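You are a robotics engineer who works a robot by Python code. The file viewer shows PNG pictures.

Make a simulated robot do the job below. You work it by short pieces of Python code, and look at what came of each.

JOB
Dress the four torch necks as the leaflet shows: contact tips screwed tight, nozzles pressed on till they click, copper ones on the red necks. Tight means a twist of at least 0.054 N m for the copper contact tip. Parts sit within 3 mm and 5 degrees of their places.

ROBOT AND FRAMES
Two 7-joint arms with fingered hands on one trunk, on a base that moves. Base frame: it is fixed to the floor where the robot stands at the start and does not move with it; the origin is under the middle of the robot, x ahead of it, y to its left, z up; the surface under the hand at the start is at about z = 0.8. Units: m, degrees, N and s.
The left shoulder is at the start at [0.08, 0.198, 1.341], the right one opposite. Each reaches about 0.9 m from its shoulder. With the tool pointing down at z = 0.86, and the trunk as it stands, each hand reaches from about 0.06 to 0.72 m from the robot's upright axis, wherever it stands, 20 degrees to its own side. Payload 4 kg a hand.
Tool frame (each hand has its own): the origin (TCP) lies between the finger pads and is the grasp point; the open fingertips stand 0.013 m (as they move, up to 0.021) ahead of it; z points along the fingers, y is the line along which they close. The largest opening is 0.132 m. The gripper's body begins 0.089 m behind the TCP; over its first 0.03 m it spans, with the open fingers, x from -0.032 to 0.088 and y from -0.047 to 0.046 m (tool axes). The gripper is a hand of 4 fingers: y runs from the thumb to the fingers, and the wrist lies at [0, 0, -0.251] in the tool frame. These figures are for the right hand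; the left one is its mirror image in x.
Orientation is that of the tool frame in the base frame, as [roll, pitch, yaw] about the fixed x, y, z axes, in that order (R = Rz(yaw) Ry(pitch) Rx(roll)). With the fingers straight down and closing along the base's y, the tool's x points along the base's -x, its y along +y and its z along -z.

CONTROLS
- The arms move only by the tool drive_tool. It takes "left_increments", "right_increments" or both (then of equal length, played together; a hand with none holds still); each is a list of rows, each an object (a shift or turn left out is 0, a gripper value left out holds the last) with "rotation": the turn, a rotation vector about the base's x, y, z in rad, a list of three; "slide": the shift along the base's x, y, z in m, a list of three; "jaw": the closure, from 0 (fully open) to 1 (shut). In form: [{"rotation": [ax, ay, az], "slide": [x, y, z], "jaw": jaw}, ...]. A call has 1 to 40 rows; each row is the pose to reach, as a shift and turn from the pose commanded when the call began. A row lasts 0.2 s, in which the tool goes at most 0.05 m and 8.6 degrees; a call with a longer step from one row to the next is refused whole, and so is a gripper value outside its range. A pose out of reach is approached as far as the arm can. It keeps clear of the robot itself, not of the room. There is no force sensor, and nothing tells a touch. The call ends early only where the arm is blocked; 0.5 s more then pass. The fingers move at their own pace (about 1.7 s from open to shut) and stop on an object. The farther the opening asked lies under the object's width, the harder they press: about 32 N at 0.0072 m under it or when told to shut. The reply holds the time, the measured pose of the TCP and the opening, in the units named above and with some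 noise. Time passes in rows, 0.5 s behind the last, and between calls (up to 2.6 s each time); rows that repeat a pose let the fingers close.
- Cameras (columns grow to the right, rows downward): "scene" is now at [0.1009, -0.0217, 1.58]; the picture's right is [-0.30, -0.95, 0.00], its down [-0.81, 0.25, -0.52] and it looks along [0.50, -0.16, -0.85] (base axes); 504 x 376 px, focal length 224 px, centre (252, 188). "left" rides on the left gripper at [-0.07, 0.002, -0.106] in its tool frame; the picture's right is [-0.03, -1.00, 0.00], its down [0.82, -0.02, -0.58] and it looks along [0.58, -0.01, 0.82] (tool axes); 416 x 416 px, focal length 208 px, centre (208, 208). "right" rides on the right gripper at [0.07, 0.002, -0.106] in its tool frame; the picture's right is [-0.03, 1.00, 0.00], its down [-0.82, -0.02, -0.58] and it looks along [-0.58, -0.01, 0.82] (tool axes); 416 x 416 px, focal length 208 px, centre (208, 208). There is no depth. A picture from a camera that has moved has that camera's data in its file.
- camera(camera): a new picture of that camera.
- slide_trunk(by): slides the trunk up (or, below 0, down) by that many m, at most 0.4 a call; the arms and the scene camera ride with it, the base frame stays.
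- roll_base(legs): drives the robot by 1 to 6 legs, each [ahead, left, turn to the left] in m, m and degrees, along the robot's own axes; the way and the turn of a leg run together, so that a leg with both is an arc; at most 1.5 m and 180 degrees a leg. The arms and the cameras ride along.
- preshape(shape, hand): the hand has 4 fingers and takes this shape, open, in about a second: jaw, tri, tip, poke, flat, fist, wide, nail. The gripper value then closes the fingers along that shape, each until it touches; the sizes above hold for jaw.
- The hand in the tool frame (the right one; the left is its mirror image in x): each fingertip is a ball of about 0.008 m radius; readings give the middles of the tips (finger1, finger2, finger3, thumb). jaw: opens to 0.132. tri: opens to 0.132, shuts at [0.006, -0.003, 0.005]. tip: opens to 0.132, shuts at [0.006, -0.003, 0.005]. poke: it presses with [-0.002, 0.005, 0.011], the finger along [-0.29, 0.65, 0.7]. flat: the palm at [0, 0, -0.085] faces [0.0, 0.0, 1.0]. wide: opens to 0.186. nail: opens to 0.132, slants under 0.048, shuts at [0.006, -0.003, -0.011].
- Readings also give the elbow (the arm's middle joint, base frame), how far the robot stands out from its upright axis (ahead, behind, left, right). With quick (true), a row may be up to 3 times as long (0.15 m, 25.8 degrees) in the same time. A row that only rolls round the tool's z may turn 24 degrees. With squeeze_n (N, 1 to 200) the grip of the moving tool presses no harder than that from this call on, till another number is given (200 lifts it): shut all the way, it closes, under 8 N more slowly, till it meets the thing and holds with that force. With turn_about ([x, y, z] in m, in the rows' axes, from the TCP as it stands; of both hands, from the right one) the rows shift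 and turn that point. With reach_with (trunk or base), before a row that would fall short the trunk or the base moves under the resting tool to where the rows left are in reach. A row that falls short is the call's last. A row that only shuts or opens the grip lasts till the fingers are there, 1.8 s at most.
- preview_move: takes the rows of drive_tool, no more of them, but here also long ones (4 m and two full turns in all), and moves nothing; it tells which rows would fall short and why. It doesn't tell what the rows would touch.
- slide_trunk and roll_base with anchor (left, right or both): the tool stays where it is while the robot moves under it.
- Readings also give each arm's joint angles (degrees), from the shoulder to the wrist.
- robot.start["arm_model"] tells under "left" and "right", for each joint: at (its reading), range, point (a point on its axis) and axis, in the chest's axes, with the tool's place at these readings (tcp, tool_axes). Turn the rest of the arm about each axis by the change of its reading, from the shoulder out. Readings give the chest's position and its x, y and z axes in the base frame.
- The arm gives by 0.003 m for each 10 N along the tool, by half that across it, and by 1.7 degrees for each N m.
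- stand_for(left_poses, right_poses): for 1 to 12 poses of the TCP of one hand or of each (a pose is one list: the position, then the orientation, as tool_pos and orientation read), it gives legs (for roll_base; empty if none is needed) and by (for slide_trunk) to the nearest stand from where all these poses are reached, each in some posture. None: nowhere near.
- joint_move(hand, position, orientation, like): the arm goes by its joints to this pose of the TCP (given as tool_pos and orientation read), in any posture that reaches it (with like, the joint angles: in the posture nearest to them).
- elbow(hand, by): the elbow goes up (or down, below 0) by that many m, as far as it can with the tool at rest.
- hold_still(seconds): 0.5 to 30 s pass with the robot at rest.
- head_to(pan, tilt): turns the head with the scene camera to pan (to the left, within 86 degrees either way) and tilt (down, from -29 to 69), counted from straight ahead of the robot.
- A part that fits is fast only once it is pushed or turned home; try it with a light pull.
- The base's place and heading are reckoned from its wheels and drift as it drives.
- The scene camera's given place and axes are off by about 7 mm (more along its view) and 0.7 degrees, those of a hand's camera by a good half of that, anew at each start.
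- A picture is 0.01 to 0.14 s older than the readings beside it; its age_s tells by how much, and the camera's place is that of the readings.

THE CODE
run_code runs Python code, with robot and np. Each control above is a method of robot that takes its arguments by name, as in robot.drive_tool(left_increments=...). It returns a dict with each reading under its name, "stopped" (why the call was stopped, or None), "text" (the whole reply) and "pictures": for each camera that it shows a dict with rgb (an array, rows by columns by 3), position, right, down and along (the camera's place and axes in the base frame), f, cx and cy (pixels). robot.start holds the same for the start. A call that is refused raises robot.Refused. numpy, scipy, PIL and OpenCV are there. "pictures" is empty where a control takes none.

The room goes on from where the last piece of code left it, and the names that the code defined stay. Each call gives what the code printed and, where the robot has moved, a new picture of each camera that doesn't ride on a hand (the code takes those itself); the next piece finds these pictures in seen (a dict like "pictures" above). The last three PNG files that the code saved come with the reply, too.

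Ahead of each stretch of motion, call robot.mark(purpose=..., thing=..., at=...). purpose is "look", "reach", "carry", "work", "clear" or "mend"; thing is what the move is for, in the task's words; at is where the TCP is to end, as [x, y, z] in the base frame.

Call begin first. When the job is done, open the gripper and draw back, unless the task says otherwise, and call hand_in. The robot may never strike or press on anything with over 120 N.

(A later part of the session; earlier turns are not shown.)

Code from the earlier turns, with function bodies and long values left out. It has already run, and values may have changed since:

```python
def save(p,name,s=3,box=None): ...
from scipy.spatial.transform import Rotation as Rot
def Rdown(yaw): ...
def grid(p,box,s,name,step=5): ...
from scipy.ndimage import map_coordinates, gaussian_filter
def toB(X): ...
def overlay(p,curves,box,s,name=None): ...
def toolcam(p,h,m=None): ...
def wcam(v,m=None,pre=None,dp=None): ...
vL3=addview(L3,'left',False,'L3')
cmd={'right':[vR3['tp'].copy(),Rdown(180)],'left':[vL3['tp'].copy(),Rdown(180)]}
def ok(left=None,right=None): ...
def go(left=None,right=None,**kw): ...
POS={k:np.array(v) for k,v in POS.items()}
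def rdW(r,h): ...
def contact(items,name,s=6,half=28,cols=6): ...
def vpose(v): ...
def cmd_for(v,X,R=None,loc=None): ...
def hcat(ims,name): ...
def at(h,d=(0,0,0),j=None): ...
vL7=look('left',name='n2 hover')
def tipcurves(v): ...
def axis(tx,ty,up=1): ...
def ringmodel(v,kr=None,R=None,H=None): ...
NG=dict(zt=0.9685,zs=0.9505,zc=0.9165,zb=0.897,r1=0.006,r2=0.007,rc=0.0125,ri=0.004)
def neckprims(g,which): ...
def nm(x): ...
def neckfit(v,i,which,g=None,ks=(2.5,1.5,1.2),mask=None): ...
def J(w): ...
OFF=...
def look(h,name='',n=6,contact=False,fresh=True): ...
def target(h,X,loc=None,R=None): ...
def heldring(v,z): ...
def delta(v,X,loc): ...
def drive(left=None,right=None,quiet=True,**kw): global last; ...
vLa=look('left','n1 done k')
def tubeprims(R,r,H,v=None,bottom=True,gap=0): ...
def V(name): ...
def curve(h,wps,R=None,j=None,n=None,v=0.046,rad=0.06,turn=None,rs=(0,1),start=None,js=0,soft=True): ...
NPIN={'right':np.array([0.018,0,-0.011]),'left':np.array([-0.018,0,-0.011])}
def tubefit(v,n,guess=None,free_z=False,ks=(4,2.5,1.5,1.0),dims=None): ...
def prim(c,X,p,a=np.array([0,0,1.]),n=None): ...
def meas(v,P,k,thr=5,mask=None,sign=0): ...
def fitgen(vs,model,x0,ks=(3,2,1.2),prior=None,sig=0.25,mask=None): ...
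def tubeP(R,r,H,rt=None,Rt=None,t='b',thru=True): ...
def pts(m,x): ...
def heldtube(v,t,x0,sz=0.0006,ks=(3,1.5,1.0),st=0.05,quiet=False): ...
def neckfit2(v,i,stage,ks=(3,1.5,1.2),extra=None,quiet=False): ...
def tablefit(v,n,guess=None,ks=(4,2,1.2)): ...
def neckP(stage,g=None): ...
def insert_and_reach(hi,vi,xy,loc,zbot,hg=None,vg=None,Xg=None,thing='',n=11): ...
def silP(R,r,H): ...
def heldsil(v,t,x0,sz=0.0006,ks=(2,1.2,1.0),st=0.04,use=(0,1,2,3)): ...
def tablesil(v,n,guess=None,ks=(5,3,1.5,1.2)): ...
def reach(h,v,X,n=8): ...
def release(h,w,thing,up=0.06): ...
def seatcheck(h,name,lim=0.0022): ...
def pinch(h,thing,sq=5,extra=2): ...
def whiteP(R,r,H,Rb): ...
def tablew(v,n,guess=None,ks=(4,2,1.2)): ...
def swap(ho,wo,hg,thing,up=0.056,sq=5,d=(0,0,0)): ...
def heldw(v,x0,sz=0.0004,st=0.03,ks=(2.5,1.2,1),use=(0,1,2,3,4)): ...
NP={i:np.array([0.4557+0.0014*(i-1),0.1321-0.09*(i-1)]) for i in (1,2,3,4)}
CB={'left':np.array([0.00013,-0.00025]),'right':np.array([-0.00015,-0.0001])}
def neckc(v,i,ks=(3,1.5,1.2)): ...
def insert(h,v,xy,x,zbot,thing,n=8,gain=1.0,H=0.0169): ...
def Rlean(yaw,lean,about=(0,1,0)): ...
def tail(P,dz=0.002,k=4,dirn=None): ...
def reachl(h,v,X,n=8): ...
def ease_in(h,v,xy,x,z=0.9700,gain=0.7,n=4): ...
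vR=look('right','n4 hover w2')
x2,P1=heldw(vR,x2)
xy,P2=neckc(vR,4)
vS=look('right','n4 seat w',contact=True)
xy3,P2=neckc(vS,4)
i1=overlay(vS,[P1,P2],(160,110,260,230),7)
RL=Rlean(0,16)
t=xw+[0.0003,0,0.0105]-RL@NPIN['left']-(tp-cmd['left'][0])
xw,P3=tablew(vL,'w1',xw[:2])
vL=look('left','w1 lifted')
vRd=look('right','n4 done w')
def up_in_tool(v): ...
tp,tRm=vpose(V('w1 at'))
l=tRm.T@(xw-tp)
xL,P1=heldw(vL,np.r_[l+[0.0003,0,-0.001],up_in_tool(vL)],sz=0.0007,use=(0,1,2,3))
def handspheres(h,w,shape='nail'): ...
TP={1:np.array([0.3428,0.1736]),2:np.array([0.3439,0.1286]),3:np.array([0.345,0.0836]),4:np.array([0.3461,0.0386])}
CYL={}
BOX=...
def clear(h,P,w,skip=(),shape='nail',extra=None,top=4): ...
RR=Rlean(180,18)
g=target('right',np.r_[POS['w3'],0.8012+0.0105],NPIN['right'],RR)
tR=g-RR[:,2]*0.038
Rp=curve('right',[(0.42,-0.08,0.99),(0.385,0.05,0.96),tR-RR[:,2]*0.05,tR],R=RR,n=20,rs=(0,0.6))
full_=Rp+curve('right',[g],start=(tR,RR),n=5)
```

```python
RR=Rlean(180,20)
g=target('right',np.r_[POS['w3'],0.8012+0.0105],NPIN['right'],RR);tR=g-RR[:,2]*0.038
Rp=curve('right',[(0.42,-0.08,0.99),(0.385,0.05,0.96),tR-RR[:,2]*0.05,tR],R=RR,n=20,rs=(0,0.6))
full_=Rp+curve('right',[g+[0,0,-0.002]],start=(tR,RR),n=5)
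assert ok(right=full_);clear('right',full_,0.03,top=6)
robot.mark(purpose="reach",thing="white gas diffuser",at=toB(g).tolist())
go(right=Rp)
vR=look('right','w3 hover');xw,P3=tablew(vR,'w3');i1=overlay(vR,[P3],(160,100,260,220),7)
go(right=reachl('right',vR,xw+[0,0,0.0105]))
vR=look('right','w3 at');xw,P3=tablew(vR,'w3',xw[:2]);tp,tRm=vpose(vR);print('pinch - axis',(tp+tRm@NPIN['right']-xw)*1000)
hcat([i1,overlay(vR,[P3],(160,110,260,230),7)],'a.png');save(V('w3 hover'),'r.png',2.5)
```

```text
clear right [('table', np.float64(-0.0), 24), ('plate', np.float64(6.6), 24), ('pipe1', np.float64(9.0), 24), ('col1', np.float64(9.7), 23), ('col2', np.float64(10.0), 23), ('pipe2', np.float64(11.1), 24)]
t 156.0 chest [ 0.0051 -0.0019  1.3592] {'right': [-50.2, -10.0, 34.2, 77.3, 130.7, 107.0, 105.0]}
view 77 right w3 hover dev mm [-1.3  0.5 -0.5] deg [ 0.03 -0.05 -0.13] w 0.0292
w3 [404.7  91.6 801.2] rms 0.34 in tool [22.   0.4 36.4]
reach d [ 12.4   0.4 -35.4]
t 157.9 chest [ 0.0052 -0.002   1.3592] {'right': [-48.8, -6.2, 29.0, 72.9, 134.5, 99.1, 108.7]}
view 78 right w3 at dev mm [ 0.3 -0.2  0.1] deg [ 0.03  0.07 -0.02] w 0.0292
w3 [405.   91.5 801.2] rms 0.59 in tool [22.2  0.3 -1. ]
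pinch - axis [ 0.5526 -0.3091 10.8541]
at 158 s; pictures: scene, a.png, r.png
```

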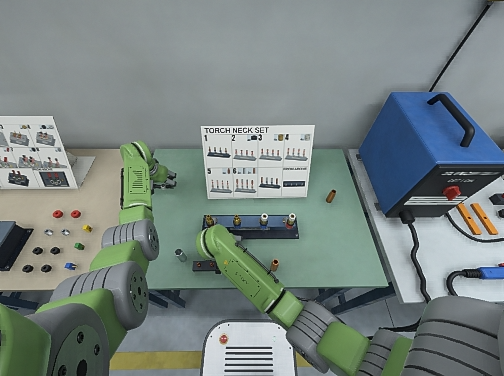

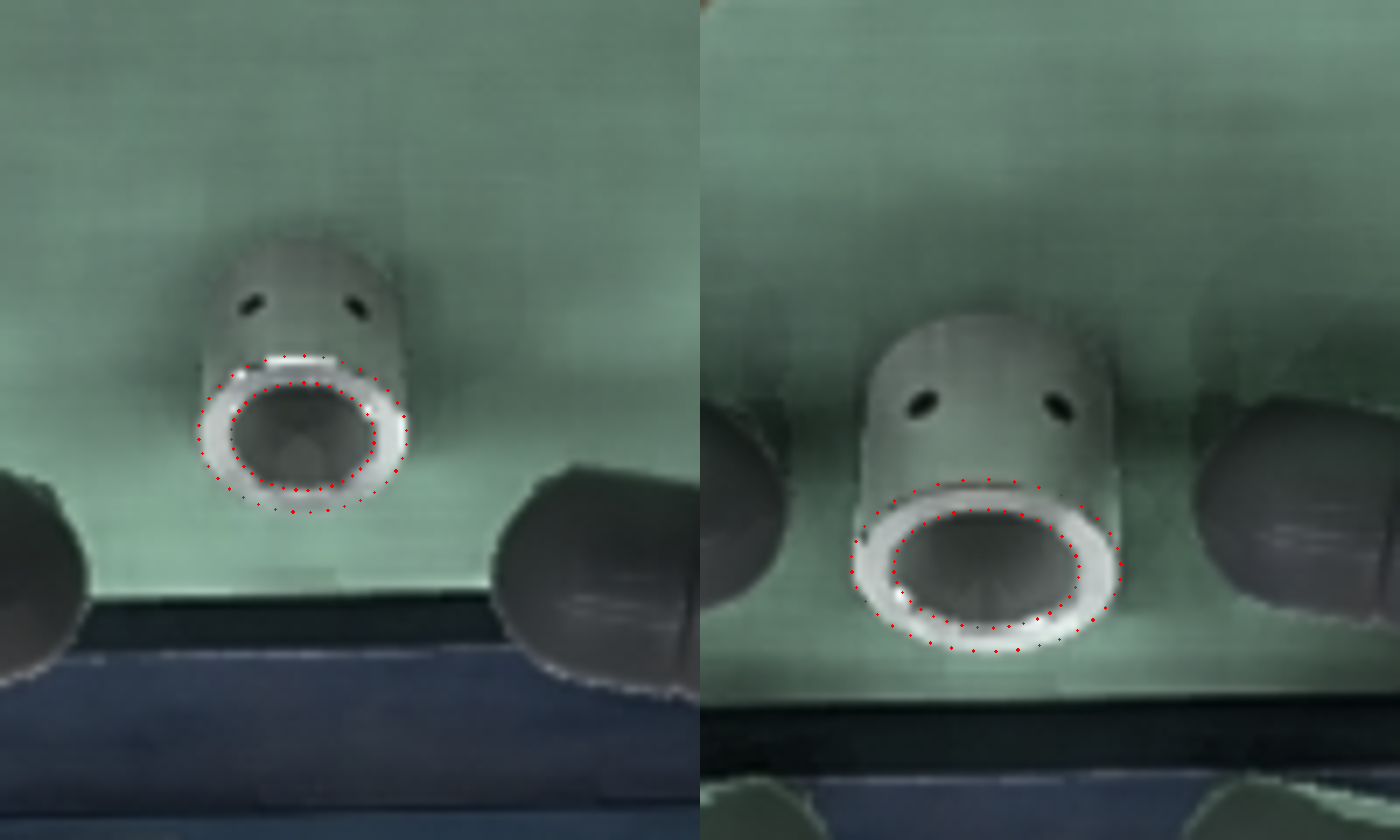

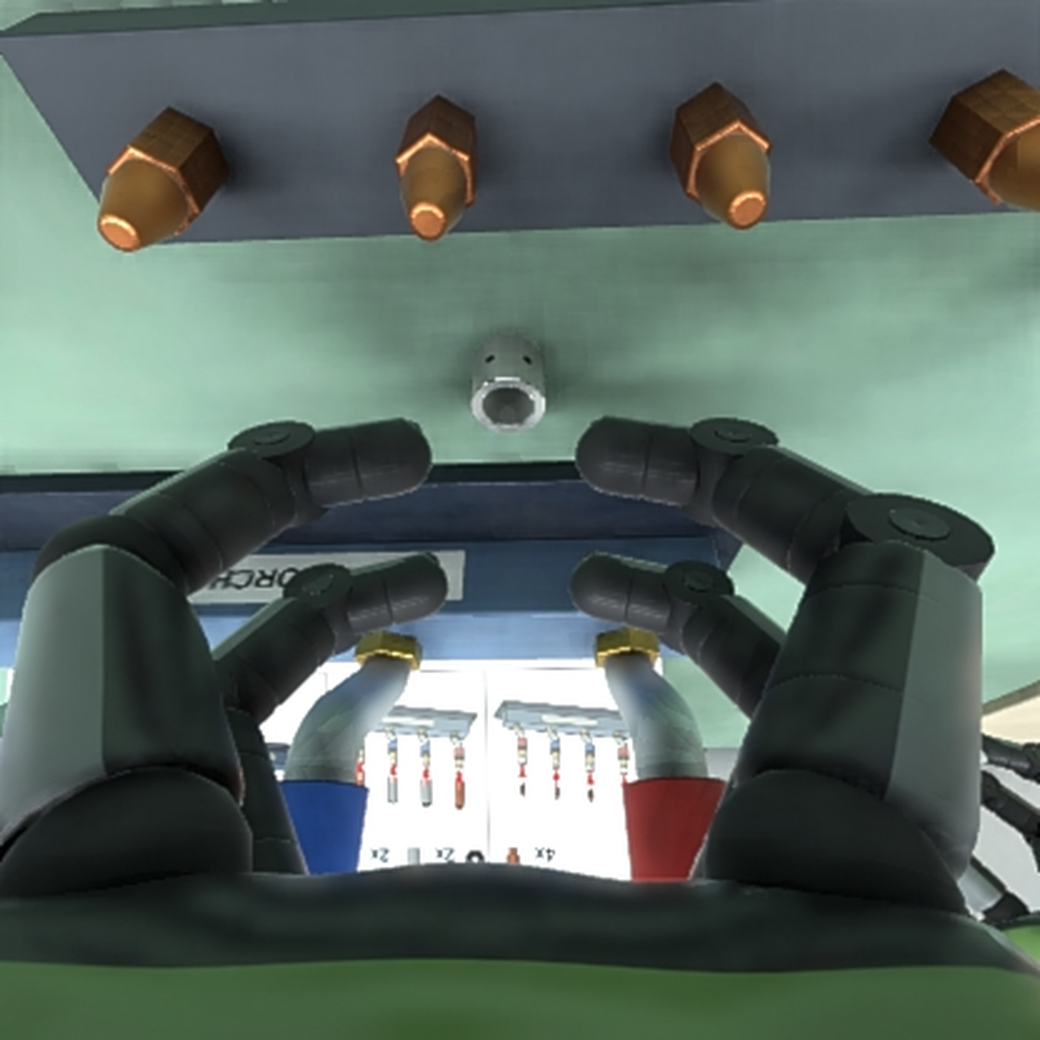

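```python
vAt=vR
pinch('right','white gas diffuser')
vG=look('right','w3 grip')
# true outline of the diffuser from the leaned views (no glare)
vs=[V('w3 hover'),V('w3 at'),V('w1 hover'),V('w1 at')];cs=[wcam(v) for v in vs]
def wl(R,r,H): return [(('arc',R,H-0.0003,110,250),0),(('arc',r,H,0,350),1),(('arc',R,0.0003,-70,70),0),(('side',R,0.003,H-0.003,1),0),(('side',R,0.003,H-0.003,-1),0)]
m=lambda x:[(v,prim(c,[x[3+3*i],x[4+3*i],x[5+3*i]],p),s) for i,(v,c) in enumerate(zip(vs,cs)) for p,s in wl(*x[:3])]
x,sd,e,E=fitgen(None,m,np.r_[0.0095,0.007,0.017,0.4048,0.0916,0.8012,0.405,0.0915,0.8012,0.65,0.3531,0.8012,0.6497,0.3531,0.8012],ks=(2,1.2,1),prior=lambda x:np.r_[(x[5::3]-0.8012)/0.0005,(x[3:5]-x[6:8])/0.0005,(x[9:11]-x[12:14])/0.0005])
print(x*1000,sd*1000,e);WL=x[:3].copy();XA=x
cv=m(x);contact([(v,[np.concatenate([t[1] for t in cv[5*i:5*i+5]])]) for i,v in enumerate(vs)],'b.png',s=6,half=32,cols=4)
def heldwl(v,x0,sz=0.0002,st=0.02,ks=(2.5,1.2,1),use=(0,1,2)):
    c=toolcam(v,v['h']);L=[wl(*WL)[i] for i in use]
    m=lambda x:[(v,prim(c,x[:3],p,axis(x[3],x[4],-1)),s) for p,s in L]
    a0=axis(x0[3],x0[4],-1)
    x,sd,e,E=fitgen(None,m,x0,ks=ks,prior=lambda x:np.r_[(x[3:5]-x0[3:5])/st,((x[:3]-x0[:3])@a0)/sz])
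    print('w in tool',(x[:3]*1000).round(2),'tilt deg',np.degrees(x[3:5]-up_in_tool(v)).round(1),'rms',round(e,2));return x,pts(m,x)
tp,tRm=vpose(vAt);l=tRm.T@(x[6:9]-tp);print(l)
xR,P=heldwl(vG,np.r_[l,up_in_tool(vG)]);i1=overlay(vG,[P],(160,110,260,230),7)
tR=target('right',np.r_[NP[2],0.9725],xR[:3]);pr=cmd['right'][0]
Rp=tail(curve('right',[pr-RR[:,2]*0.10,(0.40,0.055,1.0),np.r_[tR[:2],tR[2]+0.016],tR],n=18,rad=[0.04,0.04,0.01]))
ex=np.array([[*xR[:3],0.0095]])+[0,0,-0.006,0]
clear('right',Rp[2:],0.015,extra=ex,skip=('table',),top=6);print(np.array([p for p,_,_ in Rp]).round(3));print(ok(right=Rp));i1.save('a.png')
```

```text
t 159.6 chest [ 0.0051 -0.0019  1.3592] {'right': [-48.8, -6.2, 29.0, 72.9, 134.5, 99.1, 108.8]}
gap 0.0296
view 79 right w3 grip dev mm [ 0.1 -0.2  0.1] deg [ 0.03  0.07 -0.02] w 0.0077
[  9.6264   7.062   17.1505 405.3227  91.6091 800.6128 404.8645  91.4856 801.449  650.0937 353.0363 801.2861 649.3434 353.1002 801.7683] [0.0419 0.0335 0.0902 0.4258 0.0481 0.4951 0.322  0.0432 0.3214 0.338  0.0427 0.3952 0.287  0.0292 0.3268] 0.3326652326160342
[ 0.0223  0.0003 -0.0013]
w in tool [22.33  0.3  -1.63] tilt deg [-0.9 -0.3] rms 0.16
clear right [('stack2', np.float64(-0.4), 19), ('col1', np.float64(10.2), 0), ('col2', np.float64(10.7), 0), ('pipe1', np.float64(13.4), 0), ('pipe2', np.float64(16.4), 0), ('plate', np.float64(18.2), 0)]
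[[0.425 0.092 0.813]
 [0.42  0.092 0.825]
 [0.414 0.092 0.843]
 [0.406 0.092 0.865]
 [0.399 0.09  0.89 ]
 [0.395 0.085 0.917]
 [0.396 0.077 0.942]
 [0.398 0.068 0.967]
 [0.406 0.059 0.988]
 [0.423 0.052 0.998]
 [0.442 0.048 0.999]
 [0.457 0.046 0.998]
 [0.469 0.044 0.997]
 [0.477 0.042 0.993]
 [0.479 0.042 0.987]
 [0.479 0.042 0.983]
 [0.479 0.042 0.981]
 [0.479 0.042 0.98 ]
 [0.479 0.042 0.979]
 [0.479 0.042 0.979]
 [0.479 0.042 0.978]
 [0.479 0.042 0.978]]
True
at 160 s; pictures: scene, b.png, a.png
```

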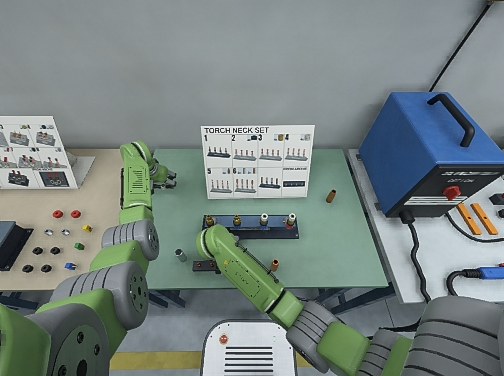

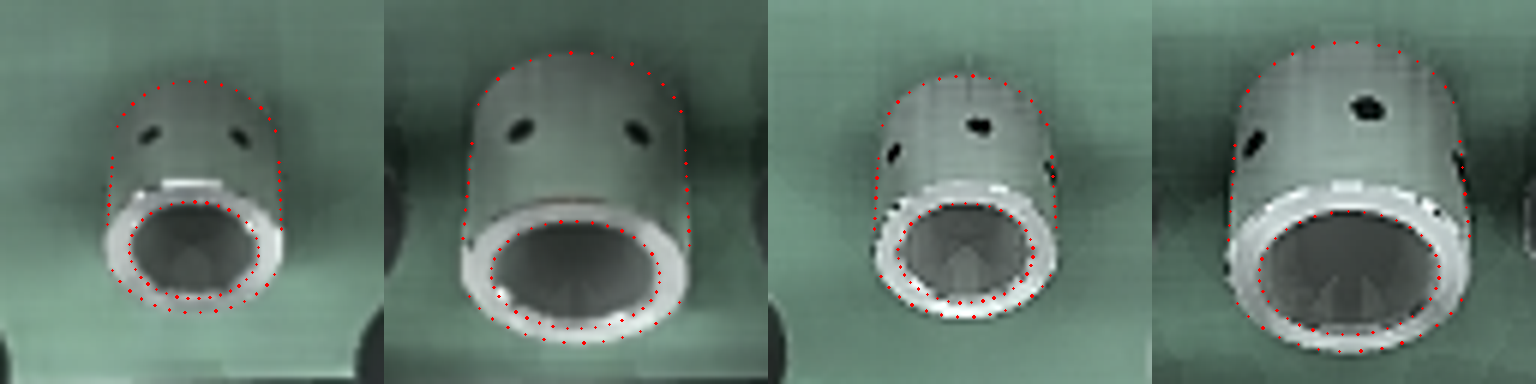

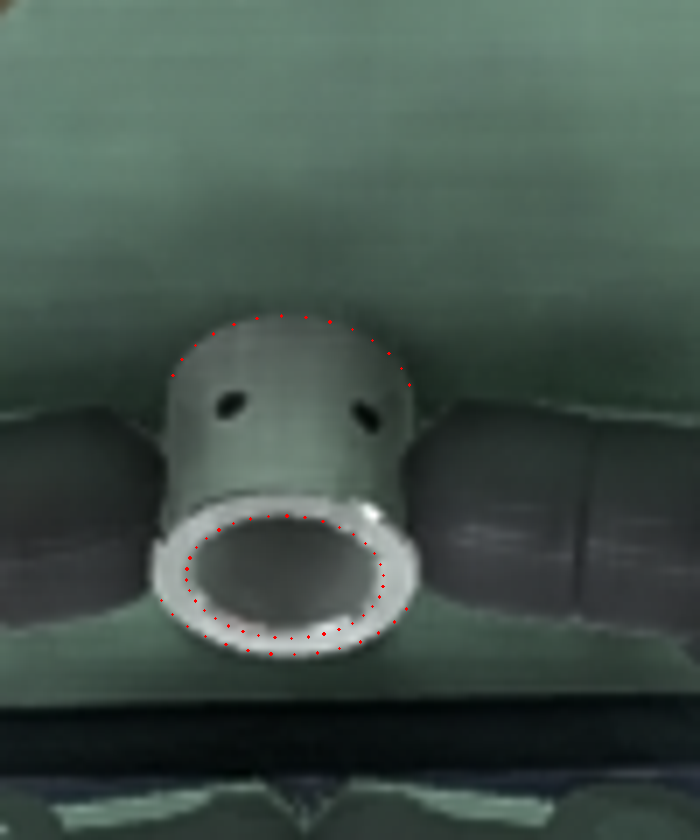

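```python
robot.mark(purpose="carry",thing="white gas diffuser onto neck 2",at=toB(tR).tolist())
go(right=Rp)
vR=look('right','n2 hover w')
x2,P1=heldwl(vR,xR);xy,P2=neckc(vR,2);print(delta(vR,np.r_[xy,0.9685],x2[:3])*1000)
overlay(vR,[P1,P2],(150,70,260,220),7,'a.png')
```

```text
t 164.2 chest [ 0.0052 -0.0007  1.359 ] {'right': [-38.3, -11.4, 54.4, 76.6, 120.5, 129.8, 76.8]}
view 80 right n2 hover w dev mm [-1.  -0.1  0.7] deg [-0.07 -0.02 -0.04] w 0.006
w in tool [22.41  0.68 -1.41] tilt deg [-1.   0.9] rms 0.18
neck 2 vs map [-1.14 -0.68] rms 0.65 in tool [24.38 -0.31  2.34]
[-0.5724 -0.9958 -4.2051]
at 164 s; pictures: scene, a.png
```

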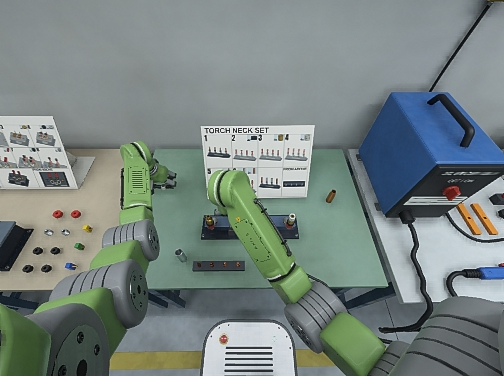

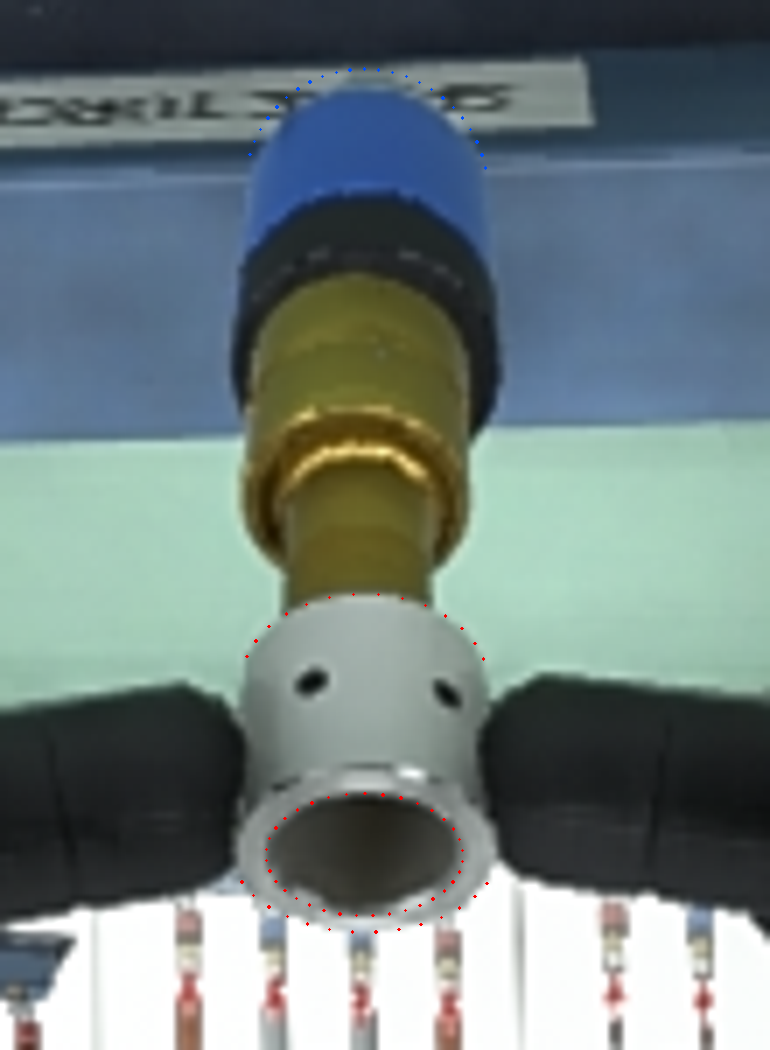

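```python
def chroma(v,i):
    k='_c%d'%(i in (1,4))
    if k not in v:
        f=v['rgb'].astype(float);ch=(f[...,0]-(f[...,1]+f[...,2])/2) if i in (1,4) else (f[...,2]-f[...,0])
        v[k]={'rgb':np.repeat(ch[...,None],1,2)}
    return v[k]
def neckc(v,i,ks=(3,1.5,1.2),sides=None,quiet=False):
    c=wcam(v);vc=chroma(v,i)
    m=lambda x:[(vc,prim(c,np.r_[x,0],('arc',NG['rc'],NG['zb'],-72,72),n=24),-1)]+([(v,prim(c,np.r_[x,0],('side',NG['r1'],sides[0],sides[1],s),n=10),0) for s in (1,-1)] if sides else [])
    x,sd,e,E=fitgen(None,m,NP[i],ks=ks);P=pts(m,x);x=x-CB[v['h']];tp,tRm=vpose(v)
    if not quiet: print('neck',i,'vs map',((x-NP[i])*1000).round(2),'rms',round(e,2),'in tool',(tRm.T@(np.r_[x,NG['zt']]-tp)*1000).round(2))
    return x,P
for nme,i in (('n4 hover w2',4),('n3 hover w2',3),('n2 seat b',2),('n1 done b',1)): neckc(V(nme),i)
xy,P2=neckc(vR,2);xy,P2=neckc(vR,2,sides=(0.955,0.966));print(delta(vR,np.r_[xy,0.9685],x2[:3])*1000)
overlay(vR,[P1,P2],(150,70,260,220),7,'a.png')
```

```text
Traceback (most recent call last):
  File "code63", line 11, in neckc
    x,sd,e,E=fitgen(None,m,NP[i],ks=ks);P=pts(m,x);x=x-CB[v['h']];tp,tRm=vpose(v)
             ~~~~~~^^^^^^^^^^^^^^^^^^^^
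  File "code36", line 9, in fitgen
    E=[meas(t[0],t[1],k,mask=(mask(t[0]) if mask else None),sign=(t[2] if len(t)>2 else 0)) for t in model(x)]
       ~~~~^^^^^^^^^^^^^^^^^^^^^^^^^^^^^^^^^^^^^^^^^^^^^^^^^^^^^^^^^^^^^^^^^^^^^^^^^^^^^^^^
  File "code36", line 3, in meas
    N=-normals(P);o,s=edges(fimg(v),P,N,k,sign=sign);Q=P+N*o[:,None];w=(s>thr)&inimg(Q)
                            ~~~~^^^
  File "code11", line 35, in fimg
    p['_f']=np.stack([spline_filter(f[...,c],3) for c in range(3)],-1)
                                    ~^^^^^^^
IndexError: index 1 is out of bounds for axis 2 with size 1
at 164 s; pictures: none, as the robot has not moved
```

```python
from scipy.ndimage import spline_filter
def fimg(p):
    if '_f' not in p:
        f=gaussian_filter(p['rgb'].astype(float),(0.5,0.5,0))
        p['_f']=np.stack([spline_filter(f[...,c],3) for c in range(f.shape[2])],-1)
    return p['_f']
for nme,i in (('n4 hover w2',4),('n3 hover w2',3),('n2 seat b',2),('n1 done b',1)): neckc(V(nme),i)
xy,P2=neckc(vR,2);xy,P2=neckc(vR,2,sides=(0.955,0.966));print(delta(vR,np.r_[xy,0.9685],x2[:3])*1000)
overlay(vR,[P1,P2],(150,70,260,220),7,'a.png')
```

```text
neck 4 vs map [-0.05  0.12] rms 0.17 in tool [18.62  0.73  1.44]
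neck 3 vs map [0.44 0.06] rms 0.1 in tool [-16.54   1.07   2.59]
neck 2 vs map [1.01 0.17] rms 0.12 in tool [ 16.6    1.12 -36.75]
neck 1 vs map [-0.51 -0.46] rms 0.15 in tool [-15.88   1.16  14.76]
neck 2 vs map [ 0.57 -0.63] rms 0.1 in tool [22.77 -0.27  2.93]
neck 2 vs map [ 0.57 -0.64] rms 0.36 in tool [22.78 -0.28  2.93]
[ 1.1365 -0.9602 -4.2051]
at 164 s; pictures: a.png
```

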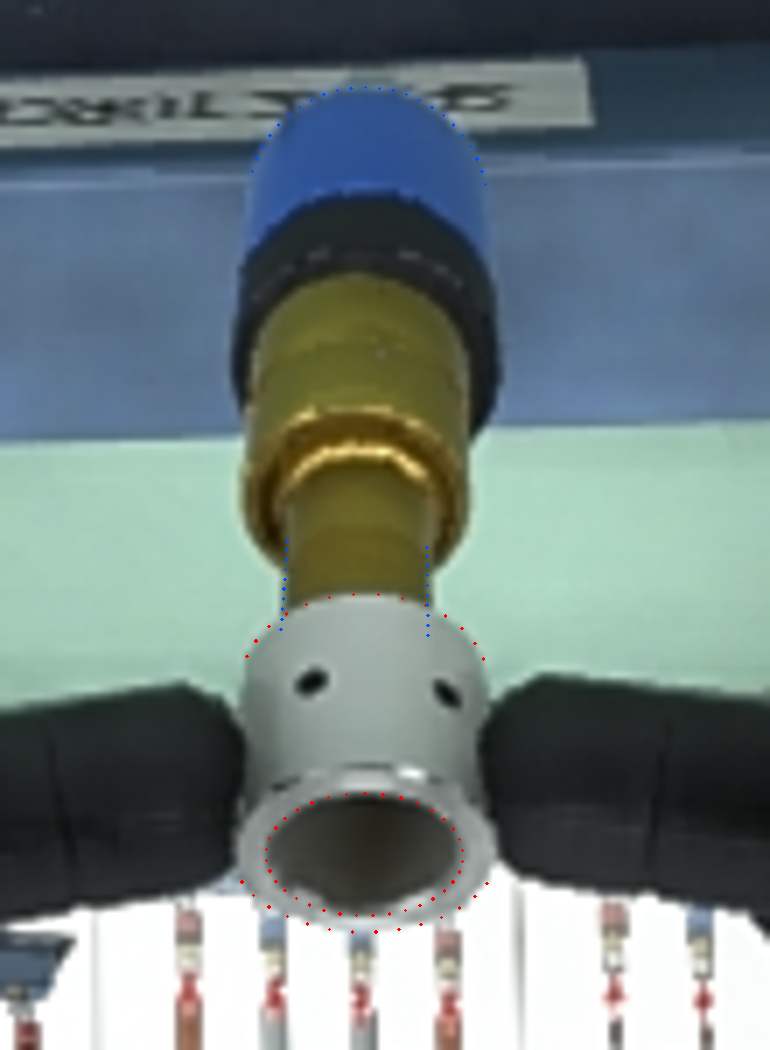

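```python
Rp=ease_in('right',vR,xy,x2,gain=0.75)
robot.mark(purpose="carry",thing="white gas diffuser onto neck 2",at=toB(Rp[-1][0]).tolist())
go(right=Rp)
vR=look('right','n2 hover w2')
x2,P1=heldwl(vR,x2);xy,P2=neckc(vR,2);d=delta(vR,np.r_[xy,0.9685],x2[:3]);print(d*1000)
i1=overlay(vR,[P1,P2],(150,70,260,220),6)
assert np.abs(d[:2]).max()<0.0015,d
go(right=insert('right',vR,xy,x2,NG['zB']+0.0008,'white gas diffuser onto neck 2',gain=0.8))
vS=look('right','n2 seat w',contact=True);x3,P1=heldwl(vS,x2,use=(0,2),sz=0.002);xy3,P2=neckc(vS,2)
hcat([i1,overlay(vS,[P1,P2],(150,70,260,220),6)],'a.png')
```

```text
ease d [ 1.14 -0.96 -2.71]
t 165.5 chest [ 0.0052 -0.0008  1.359 ] {'right': [-38.1, -11.1, 53.8, 76.5, 121.1, 129.1, 77.2]}
view 81 right n2 hover w2 dev mm [-0.3  0.9  0.3] deg [-0.07  0.06 -0.04] w 0.0061
w in tool [23.21  0.48 -1.48] tilt deg [-7.  2.] rms 0.41
neck 2 vs map [ 0.43 -0.34] rms 0.12 in tool [23.09  0.15 -0.29]
[ 0.5173 -0.3342 -1.0764]
insert d [  0.41  -0.27 -20.28] drift [-0.88 -0.27]
t 167.7 chest [ 0.0047 -0.0004  1.359 ] {'right': [-38.1, -11.1, 50.7, 77.4, 123.4, 125.5, 80.0]}
view 82 right n2 seat w dev mm [-1.2  1.2  2.4] deg [-0.05 -0.04 -0.11] w 0.0063
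w in tool [22.73  0.62 -2.19] tilt deg [-4.2  1.7] rms 0.25
neck 2 vs map [0.28 0.52] rms 0.1 in tool [ 15.67   0.84 -16.85]
at 168 s; pictures: scene, a.png
```

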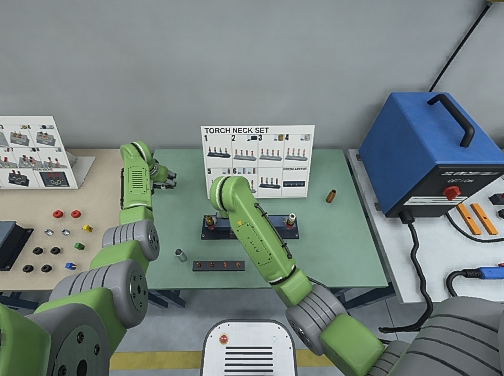

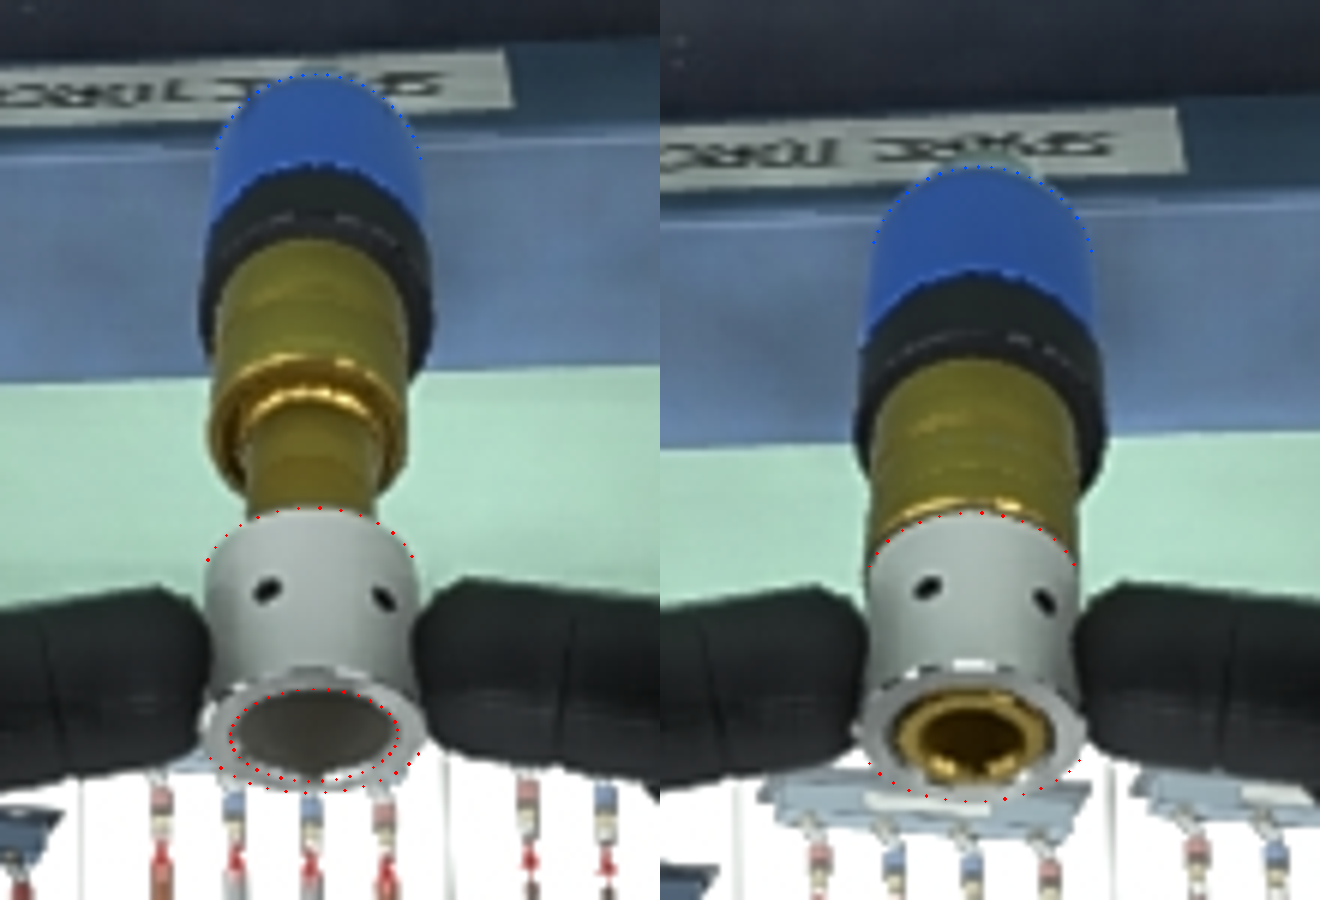

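```python
release('right',0.030,'white gas diffuser on neck 2',up=0.04)
vL=look('left','w1 held')
tp,tRm=vpose(V('w1 at'));l=tRm.T@(XA[12:15]-tp);l=l+axis(*up_in_tool(vL),-1)*0.001;print(l)
xL,P1=heldwl(vL,np.r_[l,up_in_tool(vL)],sz=0.0005);i1=overlay(vL,[P1],(150,70,260,220),6)
tL=target('left',np.r_[NP[1],0.9745],xL[:3]);pl=cmd['left'][0];pr=cmd['right'][0]
tR=target('right',np.r_[POS['cn'],0.93],NPIN['right'],Rdown(180))
Rp=curve('right',[pr+[0,0,0.05],(0.54,-0.17,1.0),tR],R=Rdown(180),n=22,rad=[0.015,0.08],rs=(0.15,0.9),j=J(0.038),js=0.4)
Lp=tail(curve('left',[pl+[-0.01,0,0.06],(0.55,0.24,0.99),np.r_[tL[:2],tL[2]+0.014],tL],n=22,rad=[0.05,0.05,0.01]))
Lp=[at('left')]*2+Lp
clear('right',Rp[1:],0.03);clear('left',Lp,0.015)
robot.mark(purpose="carry",thing="white gas diffuser onto neck 1",at=toB(tL).tolist())
go(Lp,Rp)
vL=look('left','n1 hover w')
x2,P1=heldwl(vL,xL);xy,P2=neckc(vL,1);d=delta(vL,np.r_[xy,0.9685],x2[:3]);print(d*1000)
hcat([i1,overlay(vL,[P1,P2],(150,70,260,220),6)],'a.png');save(vL,'l.png',2.5)
```

```text
t 169.1 chest [ 0.0054 -0.0008  1.3589] {'right': [-38.1, -11.1, 50.5, 77.4, 123.6, 125.2, 80.2]}
view 83 left w1 held dev mm [-0.5 -0.3  1.8] deg [-0.26 -0.3   0.18] w 0.0071
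[-0.0209 -0.0002 -0.0011]
w in tool [-21.18   0.03  -1.33] tilt deg [-0.  -2.2] rms 0.22
clear right [('stack2', np.float64(2.5), 0), ('stack3', np.float64(23.2), 0), ('stack1', np.float64(25.6), 0), ('col2', np.float64(28.6), 0)]
clear left [('stack1', np.float64(7.9), 27), ('stack2', np.float64(41.4), 27), ('table', np.float64(46.0), 0), ('col1', np.float64(47.2), 27)]
t 175.4 chest [ 0.0049 -0.0036  1.3596] {'left': [-11.1, -12.4, 37.8, 103.8, 115.3, 149.5, 38.0], 'right': [13.7, 36.3, 27.8, 30.8, 141.4, 116.3, 37.4]}
view 84 left n1 hover w dev mm [-0. -1.  2.] deg [-0.05 -0.01  0.17] w 0.0069
w in tool [-21.31   0.46  -1.59] tilt deg [-1.  -1.1] rms 0.28
neck 1 vs map [1.01 1.47] rms 0.06 in tool [-22.15  -1.99   5.86]
[ 1.2417  2.4424 -7.4   ]
at 175 s; pictures: scene, a.png, l.png
```

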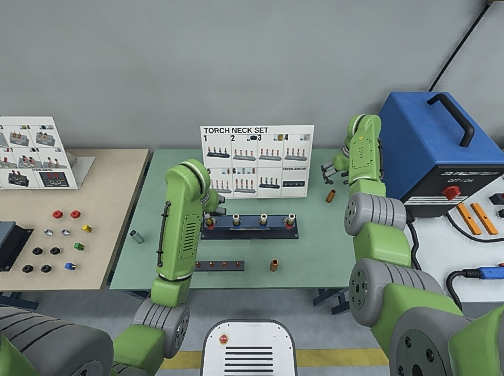

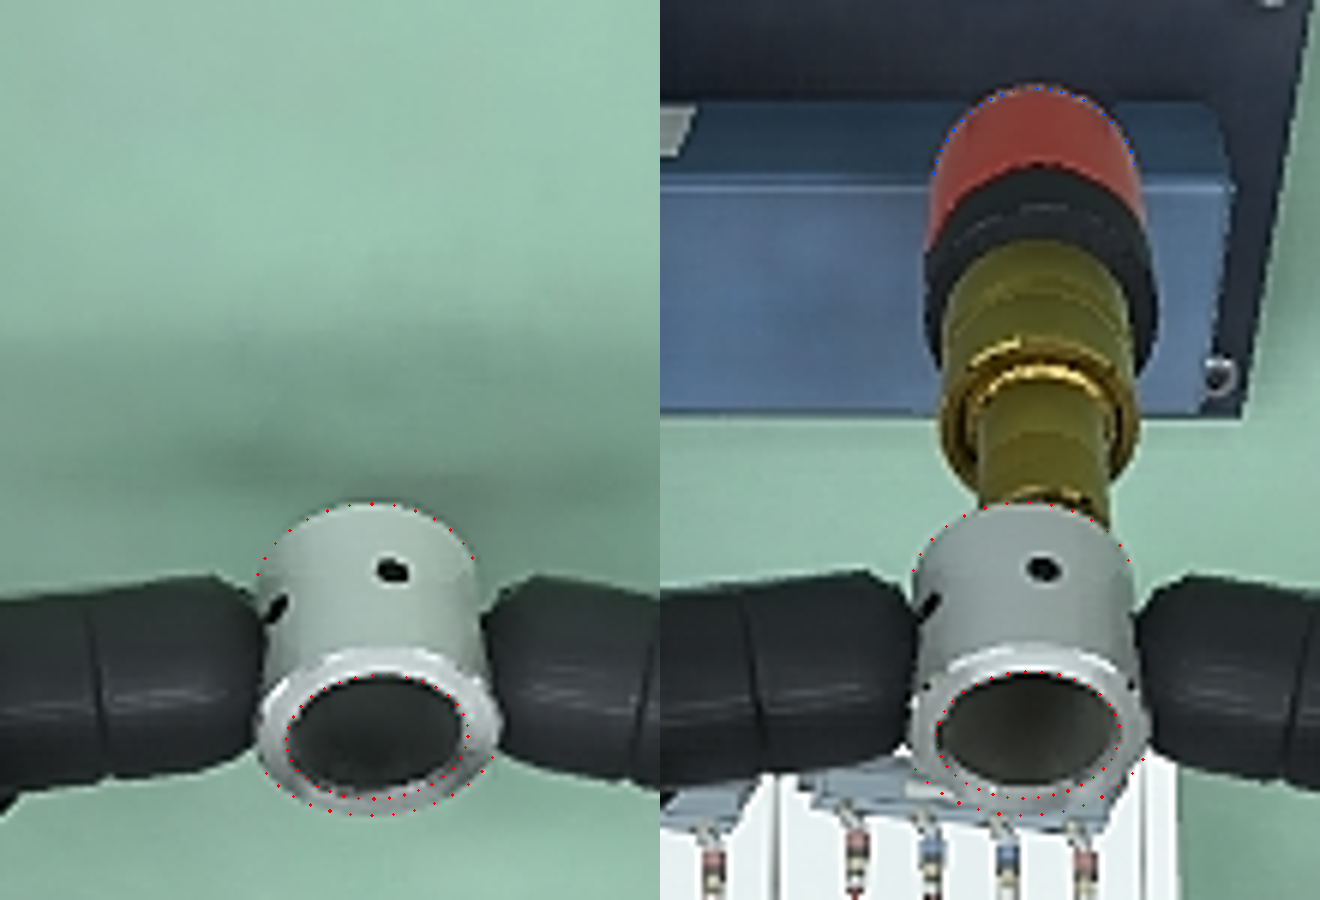

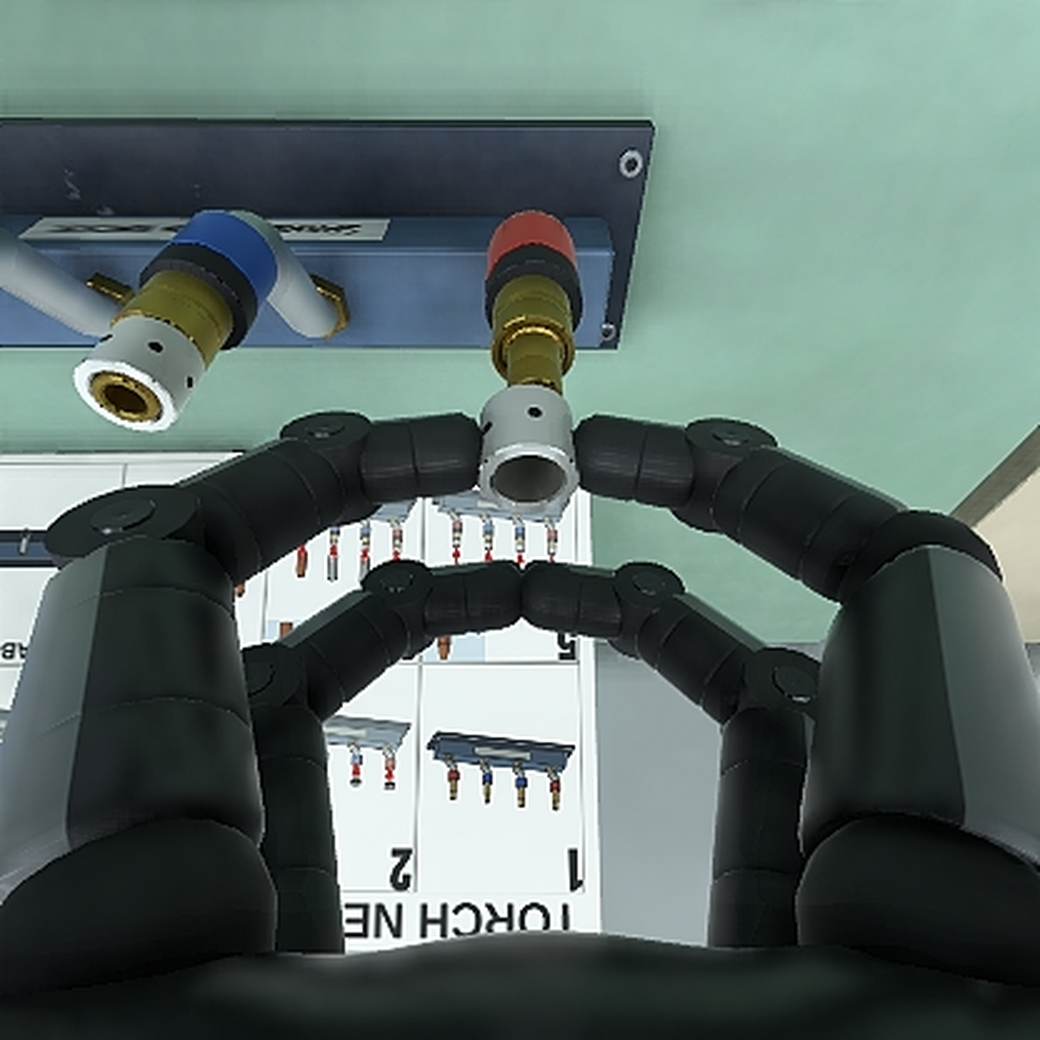

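```python
OFF['left']=(OFF['left'][0]+[-0.0003,-0.0007,0.0017],OFF['left'][1]+np.radians([-0.07,-0.1,0.12]))
vL=look('left','n1 hover w')
x2,P1=heldwl(vL,xL);xy,P2=neckc(vL,1)
Lp=ease_in('left',vL,xy,x2,z=0.9715,gain=0.85,n=5)
robot.mark(purpose="carry",thing="white gas diffuser onto neck 1",at=toB(Lp[-1][0]).tolist())
go(Lp)
vL=look('left','n1 hover w2')
x2,P1=heldwl(vL,x2);xy,P2=neckc(vL,1,sides=(0.954,0.963));d=delta(vL,np.r_[xy,0.9685],x2[:3]);print(d*1000)
overlay(vL,[P1,P2],(150,70,260,220),7,'a.png')
```

```text
view 85 left n1 hover w dev mm [ 0.3 -0.3  0.3] deg [0.02 0.09 0.05] w 0.0069
w in tool [-21.31   0.44  -1.6 ] tilt deg [-1.  -1.1] rms 0.27
neck 1 vs map [1.18 1.14] rms 0.07 in tool [-22.06  -1.98   6.63]
ease d [ 1.54  2.41 -5.12]
t 176.6 chest [ 0.0048 -0.0034  1.3596] {'left': [-10.7, -12.0, 36.3, 104.1, 116.6, 148.0, 38.9]}
view 86 left n1 hover w2 dev mm [-1.   0.8 -0.2] deg [0.06 0.14 0.04] w 0.0069
w in tool [-20.99   0.3   -0.3 ] tilt deg [ 0.1 -1.1] rms 0.47
neck 1 vs map [0.71 1.06] rms 0.35 in tool [-21.6    0.77   1.15]
[-0.192  -0.4651 -1.5611]
at 177 s; pictures: scene, a.png
```

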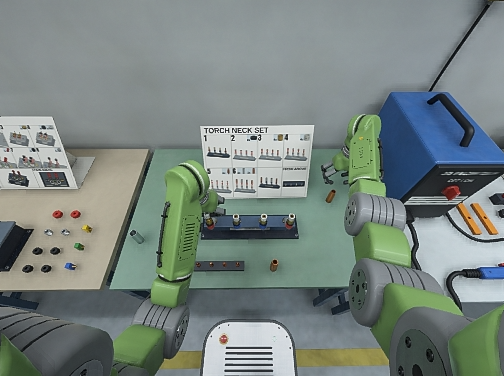

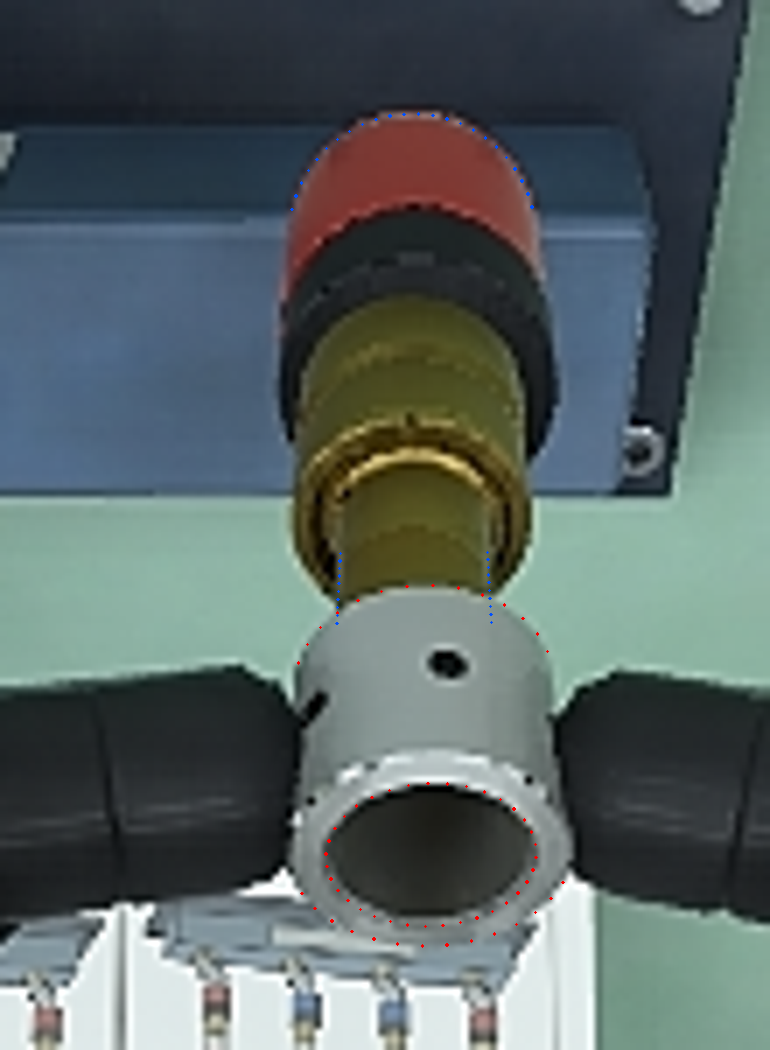

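```python
xm=x2.copy();xm[:3]=[-0.02115,0.00035,-0.0010]
go(insert('left',vL,xy,xm,NG['zB']+0.0012,'white gas diffuser onto neck 1',gain=0.9))
vS=look('left','n1 seat w',contact=True);x3,P1=heldwl(vS,xm,use=(0,2),sz=0.002);xy3,P2=neckc(vS,1)
overlay(vS,[P1,P2],(150,70,260,220),7,'a.png')
grid(V('w3 hover'),(130,20,330,110),8,'b.png')
```

```text
insert d [  0.14  -0.38 -20.99] drift [-0.03 -0.17]
t 178.8 chest [ 0.0048 -0.0037  1.3594] {'left': [-10.7, -10.8, 31.0, 105.5, 121.4, 142.1, 43.8]}
view 87 left n1 seat w dev mm [-0.2 -0.1  1.3] deg [0.08 0.11 0.08] w 0.0068
w in tool [-21.15   0.55  -1.23] tilt deg [ 0.4 -0.5] rms 0.25
neck 1 vs map [1.39 0.47] rms 0.05 in tool [-16.02   0.23 -17.57]
at 179 s; pictures: scene, a.png, b.png
```

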